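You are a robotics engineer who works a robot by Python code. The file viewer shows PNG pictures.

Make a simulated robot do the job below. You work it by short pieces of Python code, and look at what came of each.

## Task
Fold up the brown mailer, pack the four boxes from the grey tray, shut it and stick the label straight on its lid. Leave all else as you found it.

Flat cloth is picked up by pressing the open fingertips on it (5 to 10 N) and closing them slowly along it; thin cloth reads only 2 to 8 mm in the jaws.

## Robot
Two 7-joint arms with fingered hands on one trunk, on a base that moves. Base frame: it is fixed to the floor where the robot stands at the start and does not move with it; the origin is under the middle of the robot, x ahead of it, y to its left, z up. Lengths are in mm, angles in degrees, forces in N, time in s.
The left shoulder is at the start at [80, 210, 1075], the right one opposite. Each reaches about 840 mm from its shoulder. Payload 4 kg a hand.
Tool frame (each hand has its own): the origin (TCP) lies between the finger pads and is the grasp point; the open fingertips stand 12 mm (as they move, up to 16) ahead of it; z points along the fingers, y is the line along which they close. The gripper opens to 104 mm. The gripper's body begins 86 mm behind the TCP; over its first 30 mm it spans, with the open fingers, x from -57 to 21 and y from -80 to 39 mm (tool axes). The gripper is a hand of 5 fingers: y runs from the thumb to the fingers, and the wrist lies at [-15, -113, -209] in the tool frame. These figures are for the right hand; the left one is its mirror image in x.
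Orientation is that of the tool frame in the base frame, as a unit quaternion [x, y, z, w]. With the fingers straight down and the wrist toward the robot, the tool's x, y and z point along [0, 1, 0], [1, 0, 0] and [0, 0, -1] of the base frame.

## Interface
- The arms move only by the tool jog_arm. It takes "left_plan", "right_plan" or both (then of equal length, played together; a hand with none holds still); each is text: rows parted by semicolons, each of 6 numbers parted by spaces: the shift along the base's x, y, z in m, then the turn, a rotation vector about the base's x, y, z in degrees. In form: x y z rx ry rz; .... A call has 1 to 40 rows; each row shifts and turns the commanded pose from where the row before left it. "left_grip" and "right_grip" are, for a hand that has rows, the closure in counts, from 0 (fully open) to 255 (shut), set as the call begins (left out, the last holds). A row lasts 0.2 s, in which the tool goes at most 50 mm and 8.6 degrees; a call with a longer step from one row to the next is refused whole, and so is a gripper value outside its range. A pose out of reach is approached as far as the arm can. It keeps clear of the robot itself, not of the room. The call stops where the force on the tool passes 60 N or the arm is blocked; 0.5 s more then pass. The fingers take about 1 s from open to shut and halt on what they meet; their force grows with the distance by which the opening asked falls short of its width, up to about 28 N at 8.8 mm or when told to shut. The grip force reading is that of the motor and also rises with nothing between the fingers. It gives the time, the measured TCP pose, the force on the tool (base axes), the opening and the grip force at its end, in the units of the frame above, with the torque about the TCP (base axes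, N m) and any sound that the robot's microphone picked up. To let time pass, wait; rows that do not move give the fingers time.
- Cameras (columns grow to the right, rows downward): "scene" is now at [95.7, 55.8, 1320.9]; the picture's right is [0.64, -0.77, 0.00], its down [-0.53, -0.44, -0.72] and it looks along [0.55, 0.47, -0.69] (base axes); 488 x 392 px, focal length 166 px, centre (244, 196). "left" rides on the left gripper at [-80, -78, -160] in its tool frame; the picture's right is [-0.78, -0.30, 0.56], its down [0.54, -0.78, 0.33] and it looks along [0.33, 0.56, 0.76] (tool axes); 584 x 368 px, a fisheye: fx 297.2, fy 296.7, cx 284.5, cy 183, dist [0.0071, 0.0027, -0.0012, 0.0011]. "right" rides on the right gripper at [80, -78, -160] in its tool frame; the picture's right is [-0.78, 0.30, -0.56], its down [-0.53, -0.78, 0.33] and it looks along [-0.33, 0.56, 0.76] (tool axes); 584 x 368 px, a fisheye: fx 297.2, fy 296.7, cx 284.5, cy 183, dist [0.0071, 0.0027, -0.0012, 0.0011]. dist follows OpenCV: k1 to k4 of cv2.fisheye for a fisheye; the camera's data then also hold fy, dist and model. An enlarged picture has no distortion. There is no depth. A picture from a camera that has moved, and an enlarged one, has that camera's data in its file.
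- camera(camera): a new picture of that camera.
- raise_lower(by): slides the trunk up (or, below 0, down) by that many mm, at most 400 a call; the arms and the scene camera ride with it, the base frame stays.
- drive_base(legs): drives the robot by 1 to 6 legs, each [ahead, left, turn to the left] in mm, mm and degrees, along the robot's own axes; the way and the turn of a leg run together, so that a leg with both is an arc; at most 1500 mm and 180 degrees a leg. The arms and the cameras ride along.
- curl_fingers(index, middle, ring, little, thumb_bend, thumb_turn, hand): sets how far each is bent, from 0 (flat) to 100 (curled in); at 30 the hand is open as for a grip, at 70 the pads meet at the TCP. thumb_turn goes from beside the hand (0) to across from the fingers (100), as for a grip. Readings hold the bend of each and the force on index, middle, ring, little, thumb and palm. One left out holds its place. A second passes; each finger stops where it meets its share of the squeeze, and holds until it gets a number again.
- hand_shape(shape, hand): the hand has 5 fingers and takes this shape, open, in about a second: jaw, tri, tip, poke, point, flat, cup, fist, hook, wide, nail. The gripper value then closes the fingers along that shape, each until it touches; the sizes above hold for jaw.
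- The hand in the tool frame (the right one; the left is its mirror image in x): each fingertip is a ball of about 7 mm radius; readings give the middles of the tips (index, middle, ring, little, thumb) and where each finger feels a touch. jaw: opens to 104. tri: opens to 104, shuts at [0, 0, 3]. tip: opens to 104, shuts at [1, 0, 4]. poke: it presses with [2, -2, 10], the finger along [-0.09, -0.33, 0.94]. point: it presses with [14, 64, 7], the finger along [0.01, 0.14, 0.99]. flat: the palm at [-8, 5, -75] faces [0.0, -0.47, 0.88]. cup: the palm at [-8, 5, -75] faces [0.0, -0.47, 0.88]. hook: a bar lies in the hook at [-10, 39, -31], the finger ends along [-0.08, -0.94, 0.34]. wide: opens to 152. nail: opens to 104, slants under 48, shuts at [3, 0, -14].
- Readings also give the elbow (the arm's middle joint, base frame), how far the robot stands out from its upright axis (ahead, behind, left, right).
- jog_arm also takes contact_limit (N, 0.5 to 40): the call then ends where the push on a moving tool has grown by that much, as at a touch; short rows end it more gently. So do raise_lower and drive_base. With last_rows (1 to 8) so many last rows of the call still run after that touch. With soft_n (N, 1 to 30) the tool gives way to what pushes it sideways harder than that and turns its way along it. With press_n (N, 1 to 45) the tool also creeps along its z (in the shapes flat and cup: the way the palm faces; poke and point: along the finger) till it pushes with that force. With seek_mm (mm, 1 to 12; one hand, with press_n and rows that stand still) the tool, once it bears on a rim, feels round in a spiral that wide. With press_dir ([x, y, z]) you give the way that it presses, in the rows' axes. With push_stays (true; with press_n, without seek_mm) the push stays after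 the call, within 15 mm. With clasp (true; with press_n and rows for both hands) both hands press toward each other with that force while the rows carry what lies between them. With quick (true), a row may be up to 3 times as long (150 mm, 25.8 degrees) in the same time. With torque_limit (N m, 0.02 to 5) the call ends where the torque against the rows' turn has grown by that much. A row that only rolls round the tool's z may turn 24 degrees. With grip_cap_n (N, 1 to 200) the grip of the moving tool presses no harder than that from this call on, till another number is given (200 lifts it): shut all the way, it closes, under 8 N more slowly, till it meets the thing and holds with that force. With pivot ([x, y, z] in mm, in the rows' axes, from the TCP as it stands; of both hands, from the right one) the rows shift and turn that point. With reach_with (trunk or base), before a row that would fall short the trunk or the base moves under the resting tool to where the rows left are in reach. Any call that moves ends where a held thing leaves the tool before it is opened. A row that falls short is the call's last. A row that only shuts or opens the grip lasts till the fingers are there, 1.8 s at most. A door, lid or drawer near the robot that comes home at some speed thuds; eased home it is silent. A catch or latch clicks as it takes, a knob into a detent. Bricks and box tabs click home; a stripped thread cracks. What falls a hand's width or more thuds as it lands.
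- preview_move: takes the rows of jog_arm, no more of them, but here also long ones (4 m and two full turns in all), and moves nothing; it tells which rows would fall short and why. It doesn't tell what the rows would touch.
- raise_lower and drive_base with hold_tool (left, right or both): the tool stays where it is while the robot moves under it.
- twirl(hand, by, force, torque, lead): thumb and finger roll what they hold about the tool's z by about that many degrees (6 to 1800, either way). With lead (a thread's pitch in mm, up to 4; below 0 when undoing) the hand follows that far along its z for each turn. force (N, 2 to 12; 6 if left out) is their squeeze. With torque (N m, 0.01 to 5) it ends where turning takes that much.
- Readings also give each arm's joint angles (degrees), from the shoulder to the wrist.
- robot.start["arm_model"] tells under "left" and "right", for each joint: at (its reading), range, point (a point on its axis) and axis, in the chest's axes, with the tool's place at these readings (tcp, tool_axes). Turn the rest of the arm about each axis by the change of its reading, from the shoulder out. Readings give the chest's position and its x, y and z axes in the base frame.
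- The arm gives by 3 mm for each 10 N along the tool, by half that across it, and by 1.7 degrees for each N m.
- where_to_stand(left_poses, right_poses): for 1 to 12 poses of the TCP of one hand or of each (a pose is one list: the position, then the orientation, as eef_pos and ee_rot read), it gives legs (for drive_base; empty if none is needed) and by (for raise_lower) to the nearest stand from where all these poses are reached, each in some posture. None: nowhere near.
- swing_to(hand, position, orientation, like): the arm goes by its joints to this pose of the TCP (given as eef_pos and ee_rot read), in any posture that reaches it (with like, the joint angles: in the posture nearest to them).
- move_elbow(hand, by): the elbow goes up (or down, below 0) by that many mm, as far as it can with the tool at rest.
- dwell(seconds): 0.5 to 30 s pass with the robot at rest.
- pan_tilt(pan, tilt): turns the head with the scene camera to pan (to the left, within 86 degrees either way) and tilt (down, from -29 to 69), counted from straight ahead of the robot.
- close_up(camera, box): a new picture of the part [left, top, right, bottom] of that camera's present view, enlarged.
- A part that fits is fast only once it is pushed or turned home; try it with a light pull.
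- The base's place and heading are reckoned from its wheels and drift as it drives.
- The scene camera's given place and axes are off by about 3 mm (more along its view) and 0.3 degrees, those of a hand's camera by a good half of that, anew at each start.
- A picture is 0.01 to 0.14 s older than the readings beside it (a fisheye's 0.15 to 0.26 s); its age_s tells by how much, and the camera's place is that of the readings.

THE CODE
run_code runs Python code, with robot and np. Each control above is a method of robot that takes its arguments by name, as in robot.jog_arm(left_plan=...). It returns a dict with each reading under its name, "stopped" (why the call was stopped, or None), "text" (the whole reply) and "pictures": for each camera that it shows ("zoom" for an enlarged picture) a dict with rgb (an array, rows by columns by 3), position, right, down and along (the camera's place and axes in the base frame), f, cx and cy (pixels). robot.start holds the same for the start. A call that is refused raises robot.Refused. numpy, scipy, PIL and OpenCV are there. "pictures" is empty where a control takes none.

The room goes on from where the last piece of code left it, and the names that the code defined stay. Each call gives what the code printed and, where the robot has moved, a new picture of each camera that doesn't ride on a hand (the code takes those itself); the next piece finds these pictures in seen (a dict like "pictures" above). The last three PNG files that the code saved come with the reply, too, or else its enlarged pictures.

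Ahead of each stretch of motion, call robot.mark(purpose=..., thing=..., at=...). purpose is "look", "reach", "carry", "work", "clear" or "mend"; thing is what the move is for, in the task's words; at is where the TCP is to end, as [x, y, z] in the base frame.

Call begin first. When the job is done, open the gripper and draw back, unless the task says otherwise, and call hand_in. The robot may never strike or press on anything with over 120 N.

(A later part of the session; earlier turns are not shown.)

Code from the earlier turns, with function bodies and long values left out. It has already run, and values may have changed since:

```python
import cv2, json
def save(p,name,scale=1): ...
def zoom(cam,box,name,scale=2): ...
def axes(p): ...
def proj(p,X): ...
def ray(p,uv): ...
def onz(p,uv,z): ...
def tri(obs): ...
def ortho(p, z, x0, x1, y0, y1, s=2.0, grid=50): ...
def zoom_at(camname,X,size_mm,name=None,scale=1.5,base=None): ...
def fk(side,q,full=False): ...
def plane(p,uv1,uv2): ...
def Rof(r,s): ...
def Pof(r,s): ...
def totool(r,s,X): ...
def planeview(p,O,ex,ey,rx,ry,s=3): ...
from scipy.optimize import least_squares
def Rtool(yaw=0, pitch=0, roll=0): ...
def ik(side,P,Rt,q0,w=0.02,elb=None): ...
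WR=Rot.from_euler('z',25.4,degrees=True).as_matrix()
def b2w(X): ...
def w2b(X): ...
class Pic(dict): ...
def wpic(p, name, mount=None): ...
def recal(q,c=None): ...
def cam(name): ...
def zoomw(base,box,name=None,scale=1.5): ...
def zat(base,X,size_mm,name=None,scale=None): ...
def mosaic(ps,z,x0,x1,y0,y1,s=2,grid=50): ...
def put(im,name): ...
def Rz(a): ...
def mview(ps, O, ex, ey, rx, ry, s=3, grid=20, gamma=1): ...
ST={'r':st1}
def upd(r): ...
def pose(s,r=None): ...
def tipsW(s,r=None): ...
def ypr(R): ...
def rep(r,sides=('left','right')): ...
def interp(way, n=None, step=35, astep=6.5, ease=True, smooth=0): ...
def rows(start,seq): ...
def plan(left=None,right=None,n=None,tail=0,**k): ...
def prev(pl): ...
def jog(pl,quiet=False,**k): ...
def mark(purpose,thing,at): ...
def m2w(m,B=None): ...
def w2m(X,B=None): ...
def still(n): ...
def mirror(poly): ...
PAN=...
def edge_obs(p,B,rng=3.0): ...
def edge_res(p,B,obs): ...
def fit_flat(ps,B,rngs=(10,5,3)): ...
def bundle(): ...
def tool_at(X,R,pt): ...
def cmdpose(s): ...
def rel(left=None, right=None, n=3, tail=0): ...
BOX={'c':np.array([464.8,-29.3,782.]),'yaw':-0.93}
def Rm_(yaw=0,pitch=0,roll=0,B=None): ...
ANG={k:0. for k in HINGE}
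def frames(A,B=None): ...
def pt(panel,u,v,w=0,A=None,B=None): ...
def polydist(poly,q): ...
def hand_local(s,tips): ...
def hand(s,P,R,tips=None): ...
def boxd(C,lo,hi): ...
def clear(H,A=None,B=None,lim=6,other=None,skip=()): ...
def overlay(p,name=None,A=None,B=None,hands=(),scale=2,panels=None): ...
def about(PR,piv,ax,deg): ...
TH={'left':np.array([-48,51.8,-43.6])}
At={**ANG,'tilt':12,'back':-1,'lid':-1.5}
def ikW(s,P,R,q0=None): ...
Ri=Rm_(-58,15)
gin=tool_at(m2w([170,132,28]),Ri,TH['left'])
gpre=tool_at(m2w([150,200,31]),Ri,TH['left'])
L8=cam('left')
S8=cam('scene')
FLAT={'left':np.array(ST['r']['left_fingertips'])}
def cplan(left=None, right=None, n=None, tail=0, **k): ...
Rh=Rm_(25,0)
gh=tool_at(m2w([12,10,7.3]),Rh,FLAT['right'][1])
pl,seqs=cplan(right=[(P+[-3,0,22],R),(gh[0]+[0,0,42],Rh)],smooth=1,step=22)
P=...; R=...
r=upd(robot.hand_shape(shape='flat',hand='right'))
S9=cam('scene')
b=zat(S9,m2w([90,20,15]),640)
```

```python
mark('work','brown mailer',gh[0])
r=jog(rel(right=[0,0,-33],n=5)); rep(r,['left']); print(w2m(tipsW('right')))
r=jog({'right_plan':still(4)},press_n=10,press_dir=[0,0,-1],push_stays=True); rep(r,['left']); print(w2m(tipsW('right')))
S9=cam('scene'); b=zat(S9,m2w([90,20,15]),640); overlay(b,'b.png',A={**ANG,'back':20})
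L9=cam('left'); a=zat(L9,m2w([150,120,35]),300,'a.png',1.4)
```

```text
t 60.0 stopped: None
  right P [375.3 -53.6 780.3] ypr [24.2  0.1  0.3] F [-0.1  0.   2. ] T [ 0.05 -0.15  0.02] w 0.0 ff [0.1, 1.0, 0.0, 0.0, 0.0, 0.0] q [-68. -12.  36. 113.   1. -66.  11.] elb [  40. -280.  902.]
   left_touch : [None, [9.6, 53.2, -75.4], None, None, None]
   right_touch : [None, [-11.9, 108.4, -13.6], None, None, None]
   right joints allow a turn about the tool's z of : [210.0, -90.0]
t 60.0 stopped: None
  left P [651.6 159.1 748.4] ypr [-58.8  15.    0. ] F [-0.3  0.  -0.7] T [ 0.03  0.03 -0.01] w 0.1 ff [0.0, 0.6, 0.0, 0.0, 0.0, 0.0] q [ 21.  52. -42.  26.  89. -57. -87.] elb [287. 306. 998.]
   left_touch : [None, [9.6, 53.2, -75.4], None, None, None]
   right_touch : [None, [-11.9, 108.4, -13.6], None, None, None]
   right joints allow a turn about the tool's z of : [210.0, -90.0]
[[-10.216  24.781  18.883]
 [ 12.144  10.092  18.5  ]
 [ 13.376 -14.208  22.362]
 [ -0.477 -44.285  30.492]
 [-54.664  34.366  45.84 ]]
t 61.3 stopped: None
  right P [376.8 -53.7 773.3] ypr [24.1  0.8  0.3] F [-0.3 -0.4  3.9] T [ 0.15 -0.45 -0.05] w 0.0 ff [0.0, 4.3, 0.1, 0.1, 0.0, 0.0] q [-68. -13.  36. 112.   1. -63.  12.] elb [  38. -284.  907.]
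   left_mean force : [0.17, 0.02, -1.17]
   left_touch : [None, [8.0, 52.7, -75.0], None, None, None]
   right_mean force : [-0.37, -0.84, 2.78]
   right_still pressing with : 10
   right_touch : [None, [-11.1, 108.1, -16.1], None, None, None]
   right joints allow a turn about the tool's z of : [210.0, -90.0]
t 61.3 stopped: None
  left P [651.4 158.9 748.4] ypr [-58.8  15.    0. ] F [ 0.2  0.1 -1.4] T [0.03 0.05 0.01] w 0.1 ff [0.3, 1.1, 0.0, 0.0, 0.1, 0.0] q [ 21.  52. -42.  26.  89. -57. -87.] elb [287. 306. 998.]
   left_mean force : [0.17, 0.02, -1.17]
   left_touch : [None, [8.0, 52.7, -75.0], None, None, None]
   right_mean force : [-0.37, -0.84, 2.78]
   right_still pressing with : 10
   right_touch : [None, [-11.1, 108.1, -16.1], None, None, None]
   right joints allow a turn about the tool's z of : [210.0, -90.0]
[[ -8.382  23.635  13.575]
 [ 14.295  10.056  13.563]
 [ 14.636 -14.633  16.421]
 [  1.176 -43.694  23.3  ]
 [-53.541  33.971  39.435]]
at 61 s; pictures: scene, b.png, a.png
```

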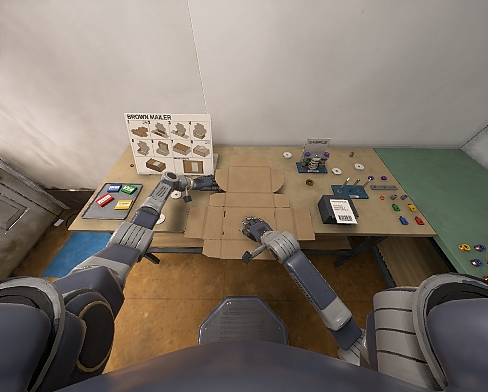

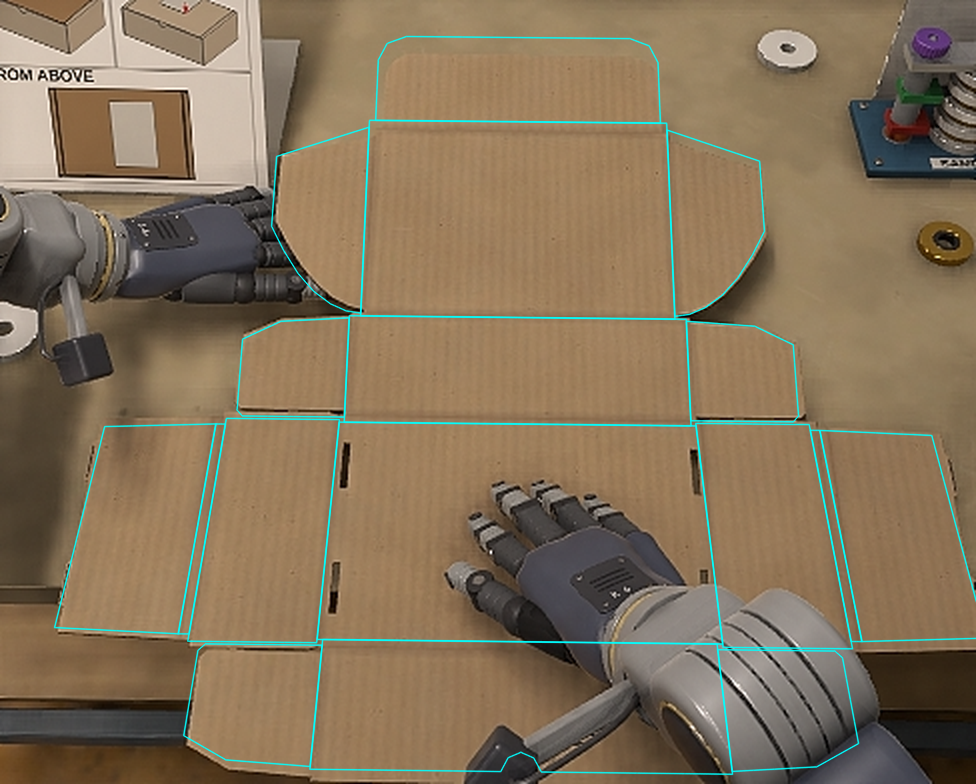

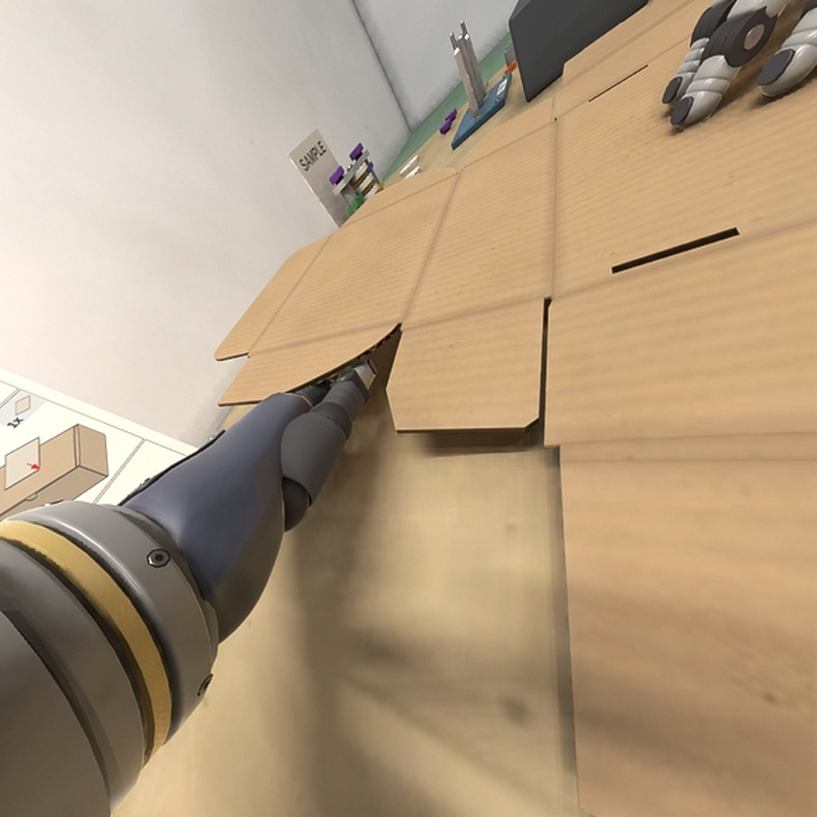

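```python
def back_pose(th):
    r_=np.interp(th,[20,50,80,130],[104,118,130,130]); yaw=np.interp(th,[20,45,75,130],[-58,-64,-82,-90]); pit=np.interp(th,[20,50,130],[15,22,22])
    v=np.interp(th,[20,50,130],[130,122,118]); t=np.radians(th)
    X=np.array([76+r_*np.cos(t)+9.5*np.sin(t),v,-0.8+r_*np.sin(t)-9.5*np.cos(t)])
    return tool_at(m2w(X),Rm_(yaw,pit),TH['left'])
q=None; HR=hand('right',*pose('right'))
for th in range(25,136,10):
    g=back_pose(th); q,e,er,el=ikW('left',*g,q)
    print(th,np.round(q),round(e),clear(hand('left',*g),{**ANG,'back':th},lim=12,other=HR),'| R:',clear(HR,{**ANG,'back':th},lim=20,skip=('base','front')))
```

```text
25 [ 16.  53. -28.  21.  81. -60. -91.] 0 dustL:thumb -7; | R: table:middle_tip 8;
35 [ 16.  53. -22.  22.  77. -64. -92.] 0 dustL:thumb -8; | R: table:middle_tip 8;
45 [ 16.  52. -20.  26.  77. -68. -92.] 0 lid:thumb_tip 10; dustL:thumb -8; | R: table:middle_tip 8;
55 [ 16.  56. -20.  22.  78. -74. -96.] 0 lid:thumb_tip 9; dustL:thumb -6; | R: table:middle_tip 8;
65 [ 16.  58. -22.  21.  80. -79. -98.] 0 lid:thumb_tip 8; dustL:thumb -1; | R: table:middle_tip 8;
75 [ 16.  59. -27.  22.  83. -84. -99.] 0 lid:thumb_tip 8; dustL:thumb_tip 1; | R: table:middle_tip 8;
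85 [ 22.  56. -37.  33.  89. -84. -94.] 0 lid:thumb_tip 8; dustL:thumb_tip 1; | R: table:middle_tip 8;
95 [ 27.  53. -45.  41.  94. -83. -91.] 0 lid:thumb_tip 7; dustL:thumb_tip 1; | R: table:middle_tip 8;
105 [ 32.  51. -51.  48.  97. -83. -90.] 0 lid:thumb_tip 7; dustL:thumb_tip 1; | R: table:middle_tip 8;
115 [ 35.  49. -55.  53.  98. -83. -89.] 0 lid:thumb_tip 6; dustL:thumb_tip 1; | R: table:middle_tip 8;
125 [ 39.  47. -59.  56.  98. -82. -90.] 0 lid:thumb_tip 6; dustL:thumb_tip 1; | R: table:middle_tip 8;
135 [ 42.  45. -62.  59.  98. -82. -91.] 0 lid:thumb_tip 6; dustL:thumb_tip 1; | R: tuck:wrist -3; table:middle_tip 8;
at 61 s; pictures: none, as the robot has not moved
```

```python
mark('work','brown mailer',back_pose(90)[0])
way=[back_pose(t) for t in (22,30,40,50,60,70,80,90)]
pl,seqs=plan(left=way,step=16)
print(len(seqs['left'])); r=jog(pl); rep(r,['right']); print(w2m(tipsW('right')))
r=upd(robot.dwell(seconds=0.5)); print(np.array(r['left_mean force'])@WR, r['left_finger forces'],r.get('left_touch'))
S10=cam('scene'); b=zat(S10,m2w([50,20,80]),640); overlay(b,'b.png',A={**ANG,'back':90})
L10=cam('left'); overlay(L10,'a.png',A={**ANG,'back':90},scale=1.7)
```

```text
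13
t 64.5 stopped: None
  left P [588.9 128.5 848.4] ypr [-85.2  22.    0. ] F [ 2.3 -0.4  0.2] T [-0.02  0.12  0.07] w 0.1 ff [0.0, 0.0, 0.0, 0.0, 1.5, 0.1] q [ 25.  54. -43.  39.  93. -83. -92.] elb [ 286.  323. 1011.]
   left_touch : [None, None, None, None, [-49.0, 55.5, -52.4]]
   right_still pressing with : 10
   right_touch : [None, [-7.8, 104.8, -12.9], None, None, None]
   left joints allow a turn about the tool's z of : [30.0, -220.0]
t 64.5 stopped: None
  right P [376.6 -51.2 767.1] ypr [24.7  1.5  0.2] F [-3.1  1.9  7.3] T [ 0.21 -0.74  0.29] w 0.0 ff [0.0, 6.9, 0.0, 0.0, 0.0, 0.0] q [-68. -14.  35. 110.   1. -61.  12.] elb [  35. -287.  909.]
   left_touch : [None, None, None, None, [-49.0, 55.5, -52.4]]
   right_still pressing with : 10
   right_touch : [None, [-7.8, 104.8, -12.9], None, None, None]
   left joints allow a turn about the tool's z of : [30.0, -220.0]
[[ -6.004  28.606  12.495]
 [  9.199  12.637   5.304]
 [ 14.001 -11.149  11.573]
 [  3.664 -41.009  24.216]
 [-54.982  36.623  33.917]]
[ 1.176  0.216 -0.27 ] [0.0, 0.0, 0.0, 0.0, 1.4, 0.0] [None, None, None, None, [-48.5, 62.0, -48.3]]
at 65 s; pictures: scene, b.png, a.png
```

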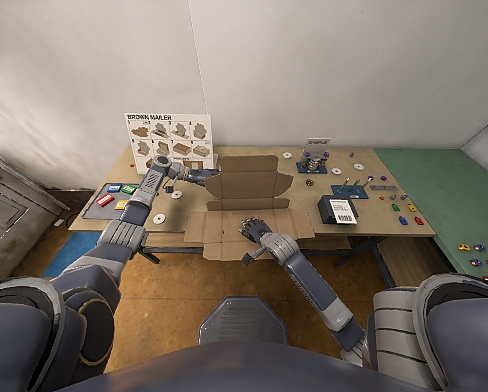

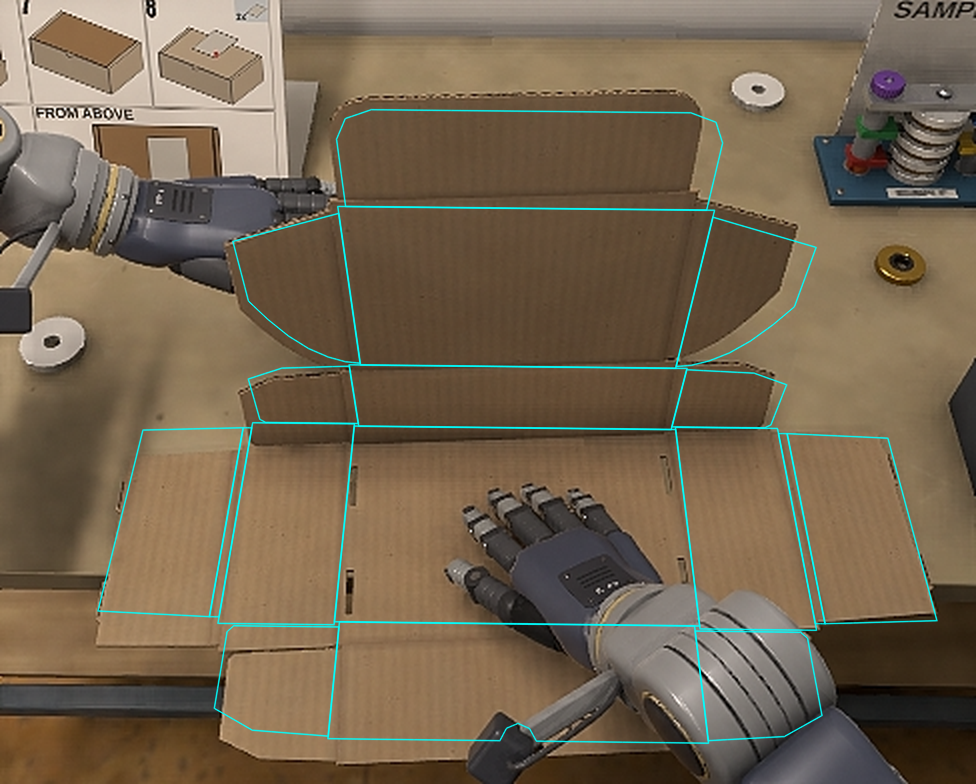

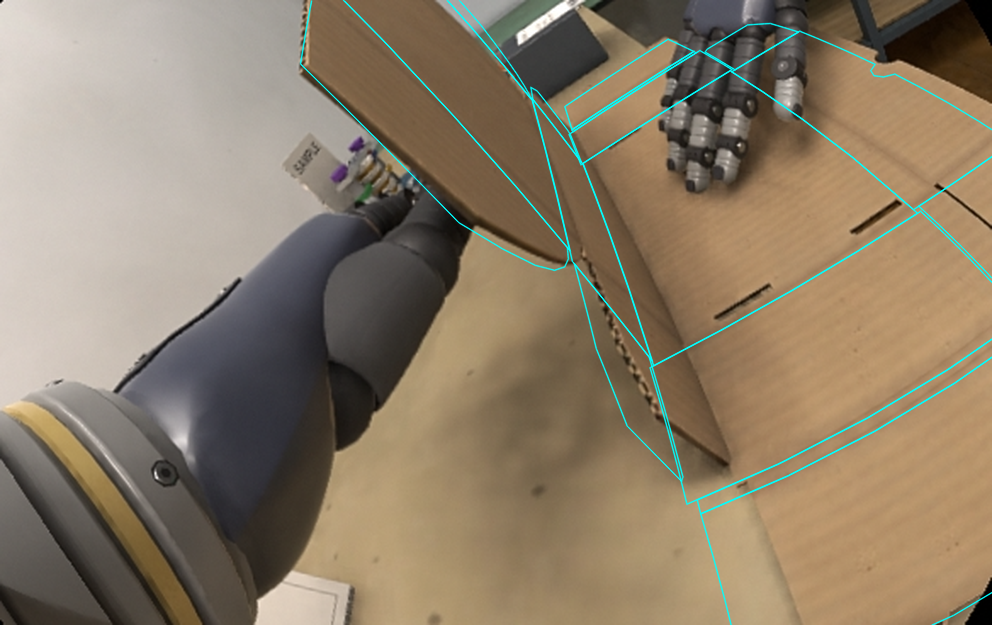

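```python
# free edges of each panel, for fitting
FREE={'front':[((-150.5,13),(-150.5,113)),((-150.5,-13),(-150.5,-113))],
 'tuck':[((369,-80),(369,80)),((302,102.5),(347,102.5)),((302,-102.5),(347,-102.5))],
 'dustL':[((159,128),(168,140)),((168,140),(181,151.5)),((181,151.5),(198,162.5)),((198,162.5),(216,172)),((218,172),(268,172)),((271,169),(293,110))],
 'earFL':[((-84,186.2),(-132,186.2)),((-134,184),(-145,163)),((-146.1,159),(-148.9,117)),((-79.5,120),(-79.5,181))],
 'earBL':[((84,186.2),(132,186.2)),((134,184),(145,163)),((146.1,159),(148.9,117)),((79.5,120),(79.5,181))],
 'outL':[((78,124),(78,191)),((-78,124),(-78,191))],
 'inL':[((-73.4,201),(-70.6,270)),((73.4,201),(70.6,270)),((-20,272.3),(20,272.3)),((57,272.3),(69,272.3)),((-57,272.3),(-69,272.3))],
 'base':[((a,v),(b,v)) for a,b in ((26,54),(-26,-54)) for v in (109,113.5,-109,-113.5)]+[((u,110.3*s),(u,112.2*s)) for u in(24.5,56,-24.5,-56) for s in (1,-1)]}
for k in list(FREE):
    if k.endswith('L'): FREE[k[:-1]+'R']=[((a[0],-a[1]),(b[0],-b[1])) for a,b in FREE[k]]
FE=[]
for k,es in FREE.items():
    for a,b in es:
        a=np.array([*a,0.]); b=np.array([*b,0.]); L=np.linalg.norm(b-a)
        for f in np.linspace(0,1,max(2,int(L/7))): FE.append((k,a+f*(b-a),(b-a)/L))
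FEk=np.array([e[0] for e in FE]); FEp=np.array([e[1] for e in FE]); FEt=np.array([e[2] for e in FE])
def fe_world(A,B):
    F=frames(A,B); X=np.zeros_like(FEp); T=X.copy()
    for k,(R,t) in F.items():
        m=FEk==k; X[m]=(FEp[m]+([0,0,0.8] if k=='base' else 0))@R.T+t; T[m]=FEt[m]@R.T
    return X,T,F
def visible(p,X,F,hands):
    o=p['position']; D=X-o; L=np.linalg.norm(D,axis=1); D=D/L[:,None]; ok=np.ones(len(X),bool)
    for k,(R,t) in F.items():
        n=R[:,2]; den=D@n; s=((t-o)@n)/np.where(np.abs(den)<1e-6,1e-6,den)
        q=(o+D*s[:,None]-t)@R; ok&=~((s>0)&(s<L-4)&(polydist(PAN[k],q[:,:2])<1)&(FEk!=k))
    for N,C,Rr in hands:
        s=(C-o)@D.T; d2=((C-o)**2).sum(1)[:,None]-s**2
        ok&=~((d2<(Rr[:,None]+4)**2)&(s>30)&(s<L[None]) &(np.linalg.norm(C-o,axis=1)>45)[:,None]).any(0)
    return ok
def armspheres(s):
    P,R=pose(s); w=P+R@np.array([15 if s=='left' else -15,-113,-209]); e=b2w(ST['r'][s+'_elbow']); C=np.linspace(w,e,12)
    return np.array(['arm']*12),C,np.full(12,50.)
def fit(ps,keys,A=None,B=None,rngs=(12,6,3,2),use=None,prior=30):
    A=dict(A or ANG); B=dict(B or BOX); hs=[hand(s,*pose(s)) for s in('left','right')]+[armspheres(s) for s in('left','right')]
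    def app(x,A,B):
        A=dict(A); B={'c':B['c'].copy(),'yaw':B['yaw']}
        for k,v in zip(keys,x):
            if k=='x': B['c'][0]+=v
            elif k=='y': B['c'][1]+=v
            elif k=='z': B['c'][2]+=v
            elif k=='yaw': B['yaw']+=v
            else: A[k]=A.get(k,0)+v
        return A,B
    for rg in rngs:
        X,T,F=fe_world(A,B); O=[]
        for p in ps:
            im=cv2.GaussianBlur(p['rgb'].astype(np.float32),(0,0),0.8); h,w=im.shape[:2]
            uv=proj(p,X); tv=proj(p,X+T)-uv; ln=np.linalg.norm(tv,axis=1); sc=p['f']/np.linalg.norm(X-p['position'],axis=1)
            ok=visible(p,X,F,hs)&np.isfinite(ln)&(ln>0.25*sc)&(uv[:,0]>8)&(uv[:,1]>8)&(uv[:,0]<w-8)&(uv[:,1]<h-8)
            if use is not None: ok&=np.isin(FEk,use)
            idx=np.where(ok)[0]
            if not len(idx): continue
            tv=tv[idx]/ln[idx,None]; nv=np.c_[-tv[:,1],tv[:,0]]; ts=np.linspace(-1,1,61)[None]*(rg*sc[idx,None]+1.5)
            pr=0
            for off in (-2,0,2):
                G=(uv[idx,None]+off*tv[:,None]+ts[...,None]*nv[:,None]).astype(np.float32)
                a=cv2.remap(im,G[...,0]-.5+.7*nv[:,:1].astype(np.float32),G[...,1]-.5+.7*nv[:,1:].astype(np.float32),cv2.INTER_LINEAR,borderMode=cv2.BORDER_REPLICATE)
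                b=cv2.remap(im,G[...,0]-.5-.7*nv[:,:1].astype(np.float32),G[...,1]-.5-.7*nv[:,1:].astype(np.float32),cv2.INTER_LINEAR,borderMode=cv2.BORDER_REPLICATE)
                pr=pr+(a-b)/3
            g=np.abs(pr.mean(-1))+3*np.abs(pr[...,0]-pr[...,1]); g=np.minimum(g,25+0.1*g)*(1-0.35*np.linspace(-1,1,61)**2)
            j=g.argmax(1); good=(g.max(1)>5)&(j>0)&(j<60)
            O.append((p,idx[good],(uv[idx]+ts[np.arange(len(idx)),j][:,None]*nv)[good],nv[good],sc[idx][good]))
        def f(x):
            X,_,_=fe_world(*app(x,A,B))
            return np.concatenate([((proj(p,X[i])-u)*n).sum(1)/s for p,i,u,n,s in O]+[np.array(x)/prior])
        s=least_squares(f,np.zeros(len(keys)),loss='cauchy',f_scale=max(0.8,rg/5)); A,B=app(s.x,A,B)
    cnt={k:int(sum((FEk[o[1]]==k).sum() for o in O)) for k in FREE}
    print('fit: c',np.round(B['c'],1),'yaw %.2f'%B['yaw'],{k:round(float(A[k]),1) for k in keys if k in A},'med %.2f'%np.median(np.abs(s.fun)),{k:v for k,v in cnt.items() if v})
    return A,B
def shots(centres,size=330,names=('scene',)):
    out=[]
    for n in names:
        b=cam(n)
        for c in centres:
            X=m2w(c); uv=proj(b,X); h,w=b['rgb'].shape[:2]
            if np.isfinite(uv).all() and 0<uv[0]<w and 0<uv[1]<h: out.append(zat(b,X,size if n=='scene' else size*0.7))
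    return out
C4=[(0,150,20),(0,-150,20),(76,0,200),(-90,60,10)]
ps=shots(C4,380)
A,B=fit(ps,['x','y','yaw'],A={**ANG,'back':88},B={'c':BOX['c']+[-8,2,0],'yaw':1.0},use=['base','inL','inR','front','earFL','earFR'])
A,B=fit(ps+shots([(60,150,50),(76,130,150)],300,['left']),['x','y','yaw','back','lid','tuck','dustL','dustR','earBL','earBR'],A=A,B=B)
overlay(b,'b.png',A=A,B=B); overlay(L10,'a.png',A=A,B=B,scale=1.7)
```

```text
fit: c [455.7 -28.  782. ] yaw 2.08 {} med 0.22 {'front': 11, 'earFL': 35, 'inL': 45, 'base': 86, 'inR': 30}
fit: c [455.2 -28.2 782. ] yaw 2.05 {'back': 81.7, 'lid': 4.6, 'tuck': -0.4, 'dustL': 1.0, 'dustR': 2.6, 'earBL': 2.1, 'earBR': 3.9} med 0.54 {'front': 14, 'tuck': 52, 'dustL': 66, 'earFL': 39, 'earBL': 104, 'outL': 34, 'inL': 56, 'base': 145, 'dustR': 75, 'earBR': 95, 'outR': 5, 'inR': 67}
Traceback (most recent call last):
  File "code33", line 85, in <module>
    overlay(b,'b.png',A=A,B=B); overlay(L10,'a.png',A=A,B=B,scale=1.7)
    ~~~~~~~^^^^^^^^^^^^^^^^^^^
  File "code24", line 68, in overlay
    im=np.ascontiguousarray(np.array(Image.fromarray(p['rgb']).resize((int(p['rgb'].shape[1]*scale),int(p['rgb'].shape[0]*scale)),Image.LANCZOS)))
                                                     ~^^^^^^^
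IndexError: only integers, slices (`:`), ellipsis (`...`), numpy.newaxis (`None`) and integer or boolean arrays are valid indices
at 65 s; pictures: 150_zoom.png, 152_zoom.png, 153_zoom.png
```

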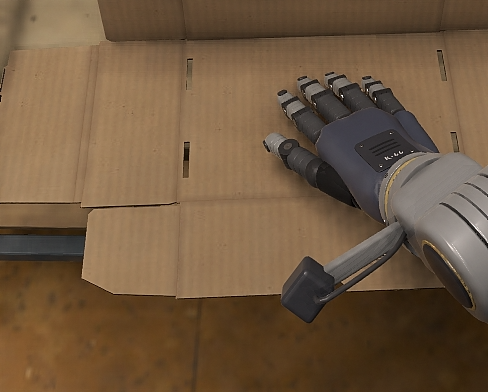

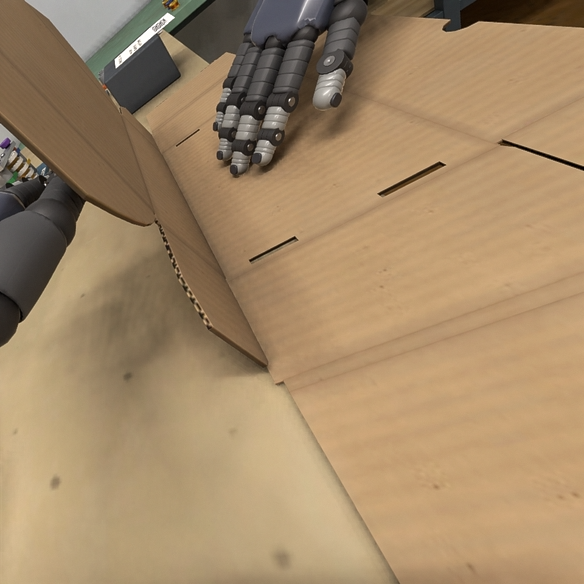

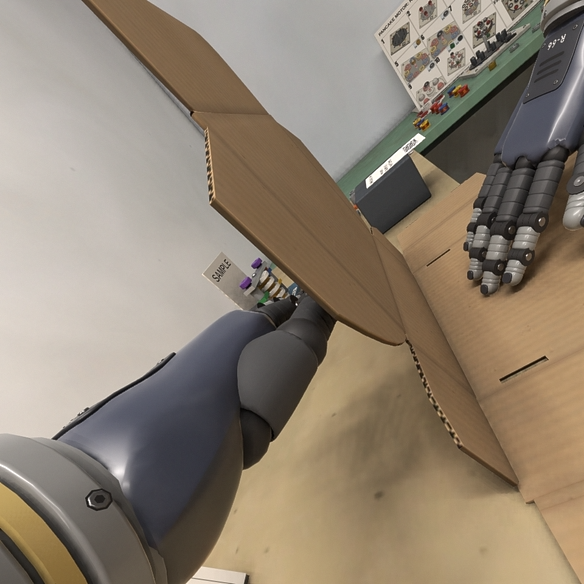

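```python
BOX=B; ANG.update(back=82,lid=4)
r=jog({'right_plan':still(3)},press_n=12,press_dir=[0,0,-1],push_stays=True); print(w2m(tipsW('right')))
mark('work','brown mailer',back_pose(112)[0])
pl,seqs=plan(left=[back_pose(t) for t in (95,104,112)],step=14)
r=jog(pl); print(w2m(tipsW('left'))[4])
ps=shots([(0,150,20),(0,-150,20),(30,0,200)],380)+shots([(60,150,50),(40,130,150)],300,['left'])
A,B=fit(ps,['x','y','yaw','back','lid','dustL'],A={**ANG,'back':108,'lid':4})
pl,seqs=plan(left=[back_pose(t) for t in (104,95,86,78)],step=16)
r=jog(pl); print(w2m(tipsW('left'))[4])
S11=cam('scene'); zz=zat(S11,m2w([50,20,80]),640); overlay(zz,'b.png',A={**ANG,'back':90,'lid':0},B=B)
L11=cam('left'); overlay(L11,'a.png',A={**ANG,'back':90,'lid':0},B=B,scale=1.7)
```

```text
t 66.1 stopped: None
  right P [375.8 -51.4 762.2] ypr [24.7  1.9  0.2] F [-4.  -0.3  8.7] T [ 0.32 -1.03  0.21] w 0.0 ff [0.1, 8.9, 0.1, 0.0, 0.0, 0.1] q [-68. -15.  34. 110.   0. -59.  13.] elb [  34. -288.  908.]
   left_mean force : [1.13, 1.02, 0.22]
   left_touch : [None, None, None, None, [-49.5, 61.9, -48.0]]
   right_mean force : [-3.8, -0.9, 8.18]
   right_still pressing with : 12
   right_touch : [None, [-11.2, 108.3, -17.2], None, None, None]
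   right joints allow a turn about the tool's z of : [200.0, -100.0]
[[  4.068  27.248   8.204]
 [ 24.512   9.794   4.219]
 [ 21.984 -13.491   7.28 ]
 [ 10.038 -42.805  19.778]
 [-44.55   37.744  29.373]]
t 68.0 stopped: None
  left P [526.3 127.  839.9] ypr [-85.2  21.8  -0. ] F [1.8 0.  0. ] T [0.   0.1  0.02] w 0.1 ff [0.0, 0.0, 0.0, 0.0, 1.3, 0.0] q [ 36.  42. -45.  60.  87. -85. -84.] elb [228. 334. 964.]
   left_touch : [None, None, None, None, [-48.0, 57.9, -39.2]]
   right_still pressing with : 12
   right_touch : [None, [-10.3, 106.4, -16.1], None, None, None]
   left joints allow a turn about the tool's z of : [90.0, -240.0]
[ 37.499 115.553 122.429]
fit: c [456.8 -28.5 782. ] yaw 2.64 {'back': 111.3, 'lid': 3.1, 'dustL': -0.4} med 0.63 {'front': 1, 'tuck': 80, 'dustL': 74, 'earFL': 17, 'earBL': 92, 'outL': 19, 'inL': 40, 'base': 135, 'dustR': 74, 'earFR': 1, 'earBR': 81, 'outR': 2, 'inR': 65}
t 69.9 stopped: None
  left P [595.6 136.5 839.6] ypr [-80.8  22.3   0.3] F [ 0.4 -0.6 -0.1] T [-0.02  0.08  0.04] w 0.1 ff [0.1, 0.0, 0.0, 0.1, 0.5, 0.0] q [ 26.  52. -40.  40.  90. -81. -91.] elb [ 278.  321. 1001.]
   left_touch : [None, None, None, None, [-49.4, 58.8, -48.6]]
   right_still pressing with : 12
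   right_touch : [None, [-11.1, 105.8, -15.0], None, None, None]
   left joints allow a turn about the tool's z of : [30.0, -220.0]
[109.23  119.243 122.19 ]
at 70 s; pictures: scene, b.png, a.png
```

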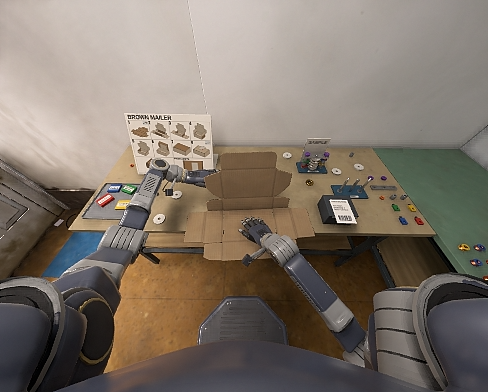

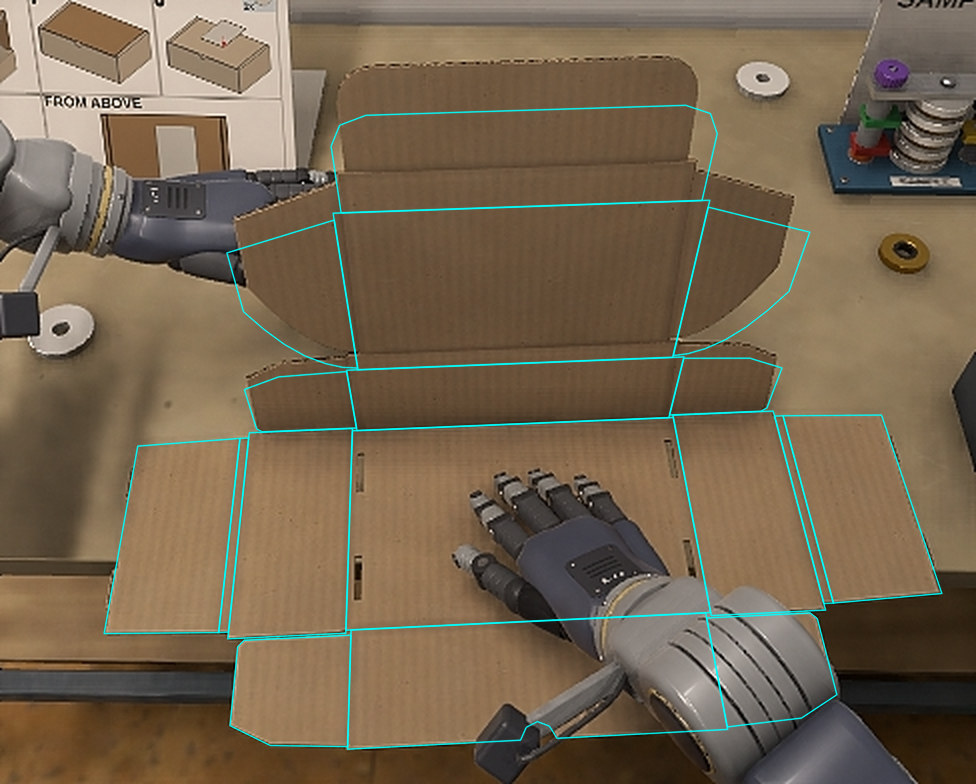

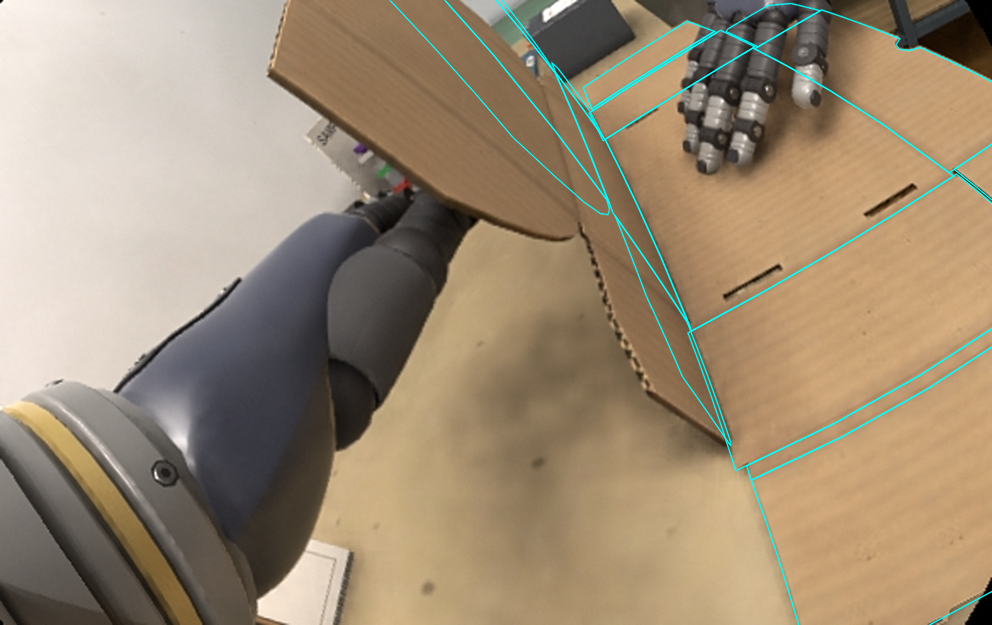

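```python
BOX=B
P,R=pose('right'); tip=tipsW('right')[1]
for dp in (0,8,14):
    g=about((P,R),tip,R[:,0],-dp); HR=hand('right',*g); print(dp,ypr(g[1]),clear(HR,{**ANG,'back':80,'lid':0},lim=15), ikW('right',*g)[:2])
    for th in (130,135,140,145,150): print('   ',th,clear(HR,{**ANG,'back':th,'lid':0},lim=15,skip=('base','front')))
def back_pose(th):
    r_=np.interp(th,[20,50,80,120,150],[104,118,130,130,118]); yaw=np.interp(th,[20,45,75,130],[-58,-64,-82,-90]); pit=np.interp(th,[20,50,115,150],[15,22,22,5])
    roll=np.interp(th,[110,160],[0,-25])
    v=np.interp(th,[20,50,130,150],[130,122,118,110]); t=np.radians(th)
    X=np.array([76+r_*np.cos(t)+9.5*np.sin(t),v,-0.8+r_*np.sin(t)-9.5*np.cos(t)])
    return tool_at(m2w(X),Rm_(yaw,pit,roll),TH['left'])
q=None
for th in range(105,166,10):
    g=back_pose(th); q,e,er,el=ikW('left',*g,q)
    print(th,np.round(q),round(e),clear(hand('left',*g),{**ANG,'back':th,'lid':0},lim=20,other=HR))
```

```text
0 [24.58   2.86   0.187] base:middle_tip -2; table:middle_tip 0; (array([-48.377, -12.114,  18.796, 108.912,  -0.422, -57.862,   6.914]), np.float64(2.3480185464362513e-13))
    130 table:middle_tip 0;
    135 tuck:wrist 2; table:middle_tip 0;
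    140 lid:wrist 14; tuck:wrist -19; table:middle_tip 0;
    145 back:little_tip 12; lid:wrist -4; tuck:wrist -30; table:middle_tip 0;
    150 back:little 6; lid:wrist -18; tuck:wrist -34; table:middle_tip 0;
8 [24.58  10.86   0.187] base:middle_tip -2; table:middle_tip 0; (array([-47.762, -17.888,  15.892, 106.357,  -3.851, -41.946,  11.917]), np.float64(2.0147363782652157e-13))
    130 table:middle_tip 0;
    135 table:middle_tip 0;
    140 tuck:wrist 12; table:middle_tip 0;
    145 tuck:wrist -11; table:middle_tip 0;
    150 back:little_tip 10; lid:wrist 2; tuck:wrist -27; table:middle_tip 0;
14 [24.58  16.86   0.187] base:middle_tip -2; front:thumb 15; table:middle_tip 0; (array([-47.88 , -20.78 ,  14.415, 102.988,  -9.493, -30.227,  18.211]), np.float64(3.228085657724633e-13))
    130 table:middle_tip 0;
    135 table:middle_tip 0;
    140 table:middle_tip 0;
    145 tuck:wrist 14; table:middle_tip 0;
    150 back:ring_tip 12; lid:middle 14; tuck:wrist -9; table:middle_tip 0;
105 [ 37.  47. -53.  56.  95. -80. -85.] 0 lid:thumb_tip 5; dustL:thumb_tip 0;
115 [ 41.  46. -59.  59.  97. -81. -84.] 0 lid:thumb_tip 5; dustL:thumb_tip -0;
125 [ 43.  48. -66.  61.  97. -81. -79.] 0 lid:thumb_tip 4; dustL:thumb_tip -0;
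135 [ 43.  50. -71.  61.  97. -82. -74.] 0 back:index_tip 10; lid:index_tip 3; dustL:thumb_tip -0;
145 [ 41.  51. -75.  60.  96. -83. -71.] 0 back:middle_tip -3; lid:index -7; dustL:thumb_tip -0; earBL:index 15;
155 [ 39.  50. -76.  56.  97. -85. -69.] 0 base:ring_tip 4; back:middle -7; lid:index -8; dustL:index -1; earBL:little 6; outL:little 16; table:ring_tip 5; other:middle_tip 18;
165 [ 38.  48. -76.  53.  96. -85. -71.] 0 base:middle -8; back:middle -9; lid:index -8; dustL:index -5; earBL:little -9; outL:little -4; table:little_tip -16; other:middle_tip 18;
at 70 s; pictures: none, as the robot has not moved
```

```python
def back_pose(th):
    r_=np.interp(th,[20,50,80,120,150],[104,118,130,130,118]); yaw=np.interp(th,[20,45,75,130],[-58,-64,-82,-88]); pit=np.interp(th,[20,50,115,150],[15,22,22,18])
    v=np.interp(th,[20,50,130,150],[130,122,118,112]); t=np.radians(th)
    X=np.array([76+r_*np.cos(t)+9.5*np.sin(t),v,-0.8+r_*np.sin(t)-9.5*np.cos(t)])
    return tool_at(m2w(X),Rm_(yaw,pit),TH['left'])
for th in (135,145,155): print(th,clear(hand('left',*back_pose(th)),{**ANG,'back':th,'lid':0},lim=20,other=HR))
mark('work','brown mailer',back_pose(143)[0])
P,R=pose('right'); tip=tipsW('right')[1]
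seq=[about((P,R),tip,R[:,0],-a) for a in (2,5,8,11,12)]
r=jog({'right_plan':rows((P,R),seq)},press_n=9,press_dir=[0,0,-1],push_stays=True); print(w2m(tipsW('right')))
pl,seqs=plan(left=[back_pose(t) for t in (88,100,112,124,134,143)],step=18)
r=jog(pl); print(w2m(tipsW('left'))[4])
r=upd(robot.dwell(seconds=2)); print(np.array(r['left_mean force'])@WR, r['left_finger forces'])
S12=cam('scene'); zz=zat(S12,m2w([0,20,60]),640); overlay(zz,'b.png',A={**ANG,'back':143,'lid':0})
L12=cam('left'); overlay(L12,'a.png',A={**ANG,'back':143,'lid':0},scale=1.7)
pl,seqs=plan(left=[back_pose(t) for t in (134,124,112,100,88)],step=20)
r=jog(pl); print(w2m(tipsW('left'))[4])
L13=cam('left'); overlay(L13,'c.png',A={**ANG,'back':90,'lid':0},scale=1.7)
```

```text
135 lid:thumb_tip 3; dustL:thumb_tip -0;
145 back:index_tip 13; lid:thumb_tip 1; dustL:thumb_tip -0;
155 back:index_tip 6; lid:thumb_tip 1; dustL:thumb_tip 0; earBL:index 19;
t 71.5 stopped: None
  right P [384.4 -49.  748.3] ypr [24.6 13.2  0.3] F [-0.7  0.8  7.4] T [ 0.12 -0.6   0.19] w 0.0 ff [0.1, 6.3, 0.0, 0.1, 0.0, 0.0] q [-65. -22.  26. 106.  -8. -38.  24.] elb [  14. -322.  926.]
   left_touch : [None, None, None, None, [-47.6, 56.3, -51.6]]
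   right_still pressing with : 9
   right_touch : [None, [-9.0, 102.4, -13.7], None, None, None]
   right joints allow a turn about the tool's z of : [240.0, -60.0]
[[  4.783  26.44   12.662]
 [ 20.996   9.072   6.34 ]
 [ 22.305 -14.473  11.84 ]
 [  8.095 -44.392  19.665]
 [-46.804  36.311  25.442]]
t 74.2 stopped: None
  left P [474.7 126.3 800.5] ypr [-84.9  18.7  -0.5] F [1.5 1.1 3.6] T [-0.27  0.24  0.  ] w 0.1 ff [0.0, 0.1, 0.0, 0.0, 3.9, 0.0] q [ 44.  32. -50.  70.  80. -85. -84.] elb [175. 324. 934.]
   left_touch : [None, None, None, None, [-48.5, 59.8, -41.1]]
   right_still pressing with : 9
   right_touch : [None, [-11.3, 107.2, -15.7], None, None, None]
   left joints allow a turn about the tool's z of : [110.0, -220.0]
[-14.449 113.886  82.898]
[0.444 0.398 3.87 ] [0.0, 0.1, 0.0, 0.1, 3.5, 0.0]
t 78.5 stopped: None
  left P [577.8 137.4 844.4] ypr [-80.8  21.8   0.2] F [ 0.1 -0.4 -0.3] T [0.02 0.05 0.06] w 0.1 ff [0.0, 0.1, 0.0, 0.0, 0.4, 0.0] q [ 30.  49. -44.  48.  90. -81. -86.] elb [261. 332. 990.]
   left_touch : [None, None, None, None, [-48.0, 62.7, -47.4]]
   right_still pressing with : 9
   right_touch : [None, [-10.7, 105.3, -14.2], None, None, None]
   left joints allow a turn about the tool's z of : [50.0, -240.0]
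[ 93.002 120.575 127.204]
at 79 s; pictures: scene, b.png, a.png, c.png
```

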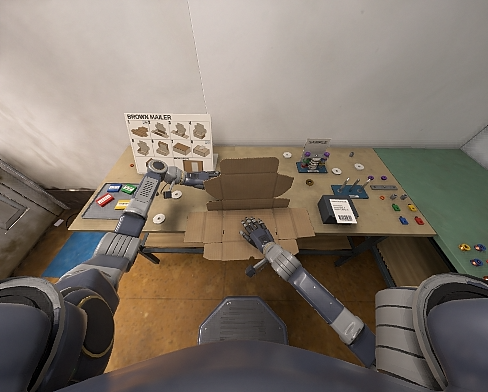

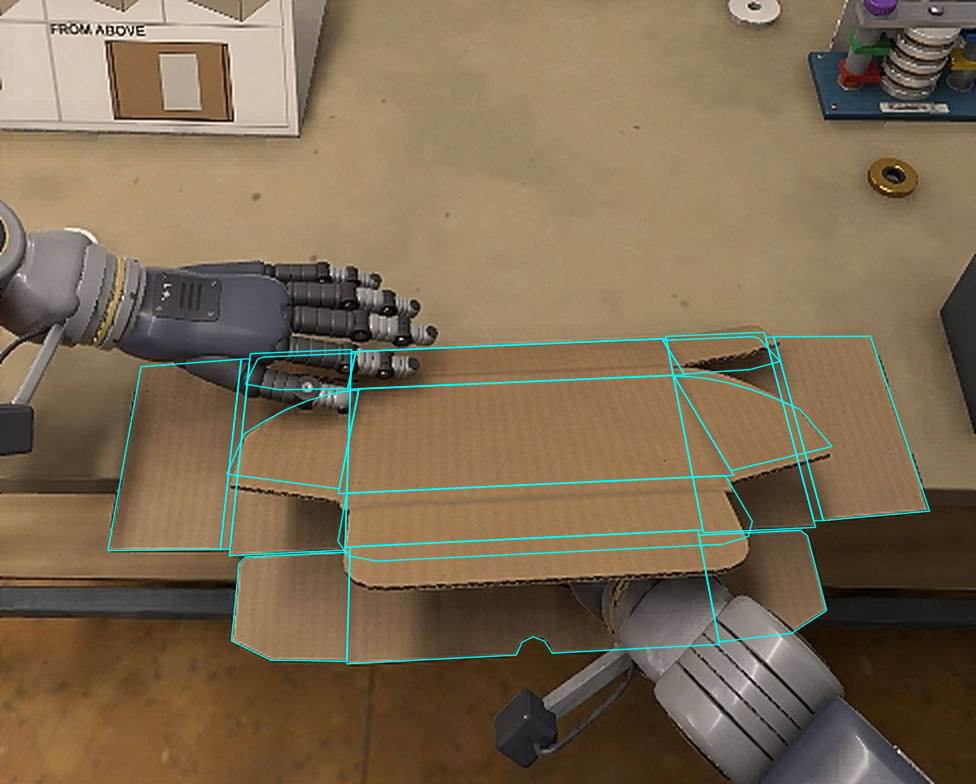

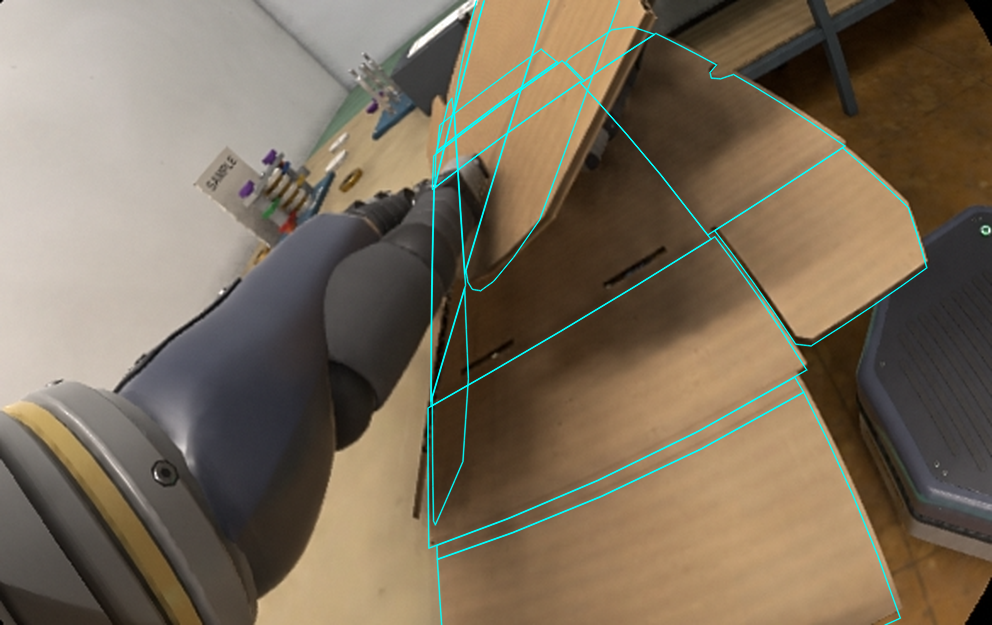

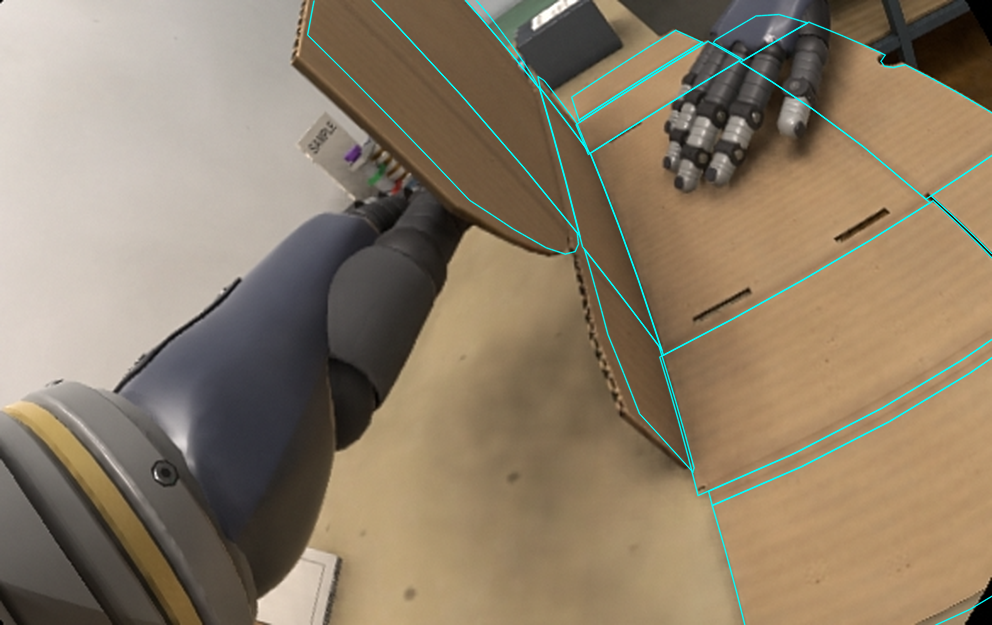

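```python
mark('clear','brown mailer',back_pose(55)[0])
for t0,t1 in ((80,72),(66,60),(54,48)):
    pl,seqs=plan(left=[back_pose(t0),back_pose(t1)],step=16,ease=False)
    r=jog(pl,quiet=True); print(t1,r['left_finger forces'],r.get('left_touch'),w2m(tipsW('left'))[4])
    if max(r['left_finger forces'])<0.12 and not r.get('left_touch'): break
ps=shots([(0,150,20),(0,-150,20),(150,0,150)],380)+shots([(90,150,50),(150,130,130)],300,['left'])
A,B=fit(ps,['x','y','yaw','back','lid','tuck','dustL','dustR','earBL','earBR'],A={**ANG,'back':t1+3,'lid':0})
S13=cam('scene'); zz=zat(S13,m2w([70,20,60]),640); overlay(zz,'b.png',A=A,B=B)
L13=cam('left'); overlay(L13,'c.png',A=A,B=B,scale=1.7)
```

```text
72 [0.0, 0.1, 0.0, 0.0, 0.2, 0.1] None [122.217 121.555 117.145]
60 [0.0, 0.0, 0.0, 0.1, 0.0, 0.0] None [146.922 120.162  98.342]
fit: c [457.  -28.8 782. ] yaw 2.74 {'back': 68.3, 'lid': 2.4, 'tuck': -29.4, 'dustL': -3.5, 'dustR': -5.4, 'earBL': -1.0, 'earBR': -2.8} med 0.55 {'front': 7, 'tuck': 49, 'dustL': 61, 'earFL': 15, 'earBL': 77, 'outL': 25, 'inL': 38, 'base': 86, 'dustR': 64, 'earFR': 12, 'earBR': 79, 'outR': 41, 'inR': 67}
at 80 s; pictures: scene, b.png, c.png
```

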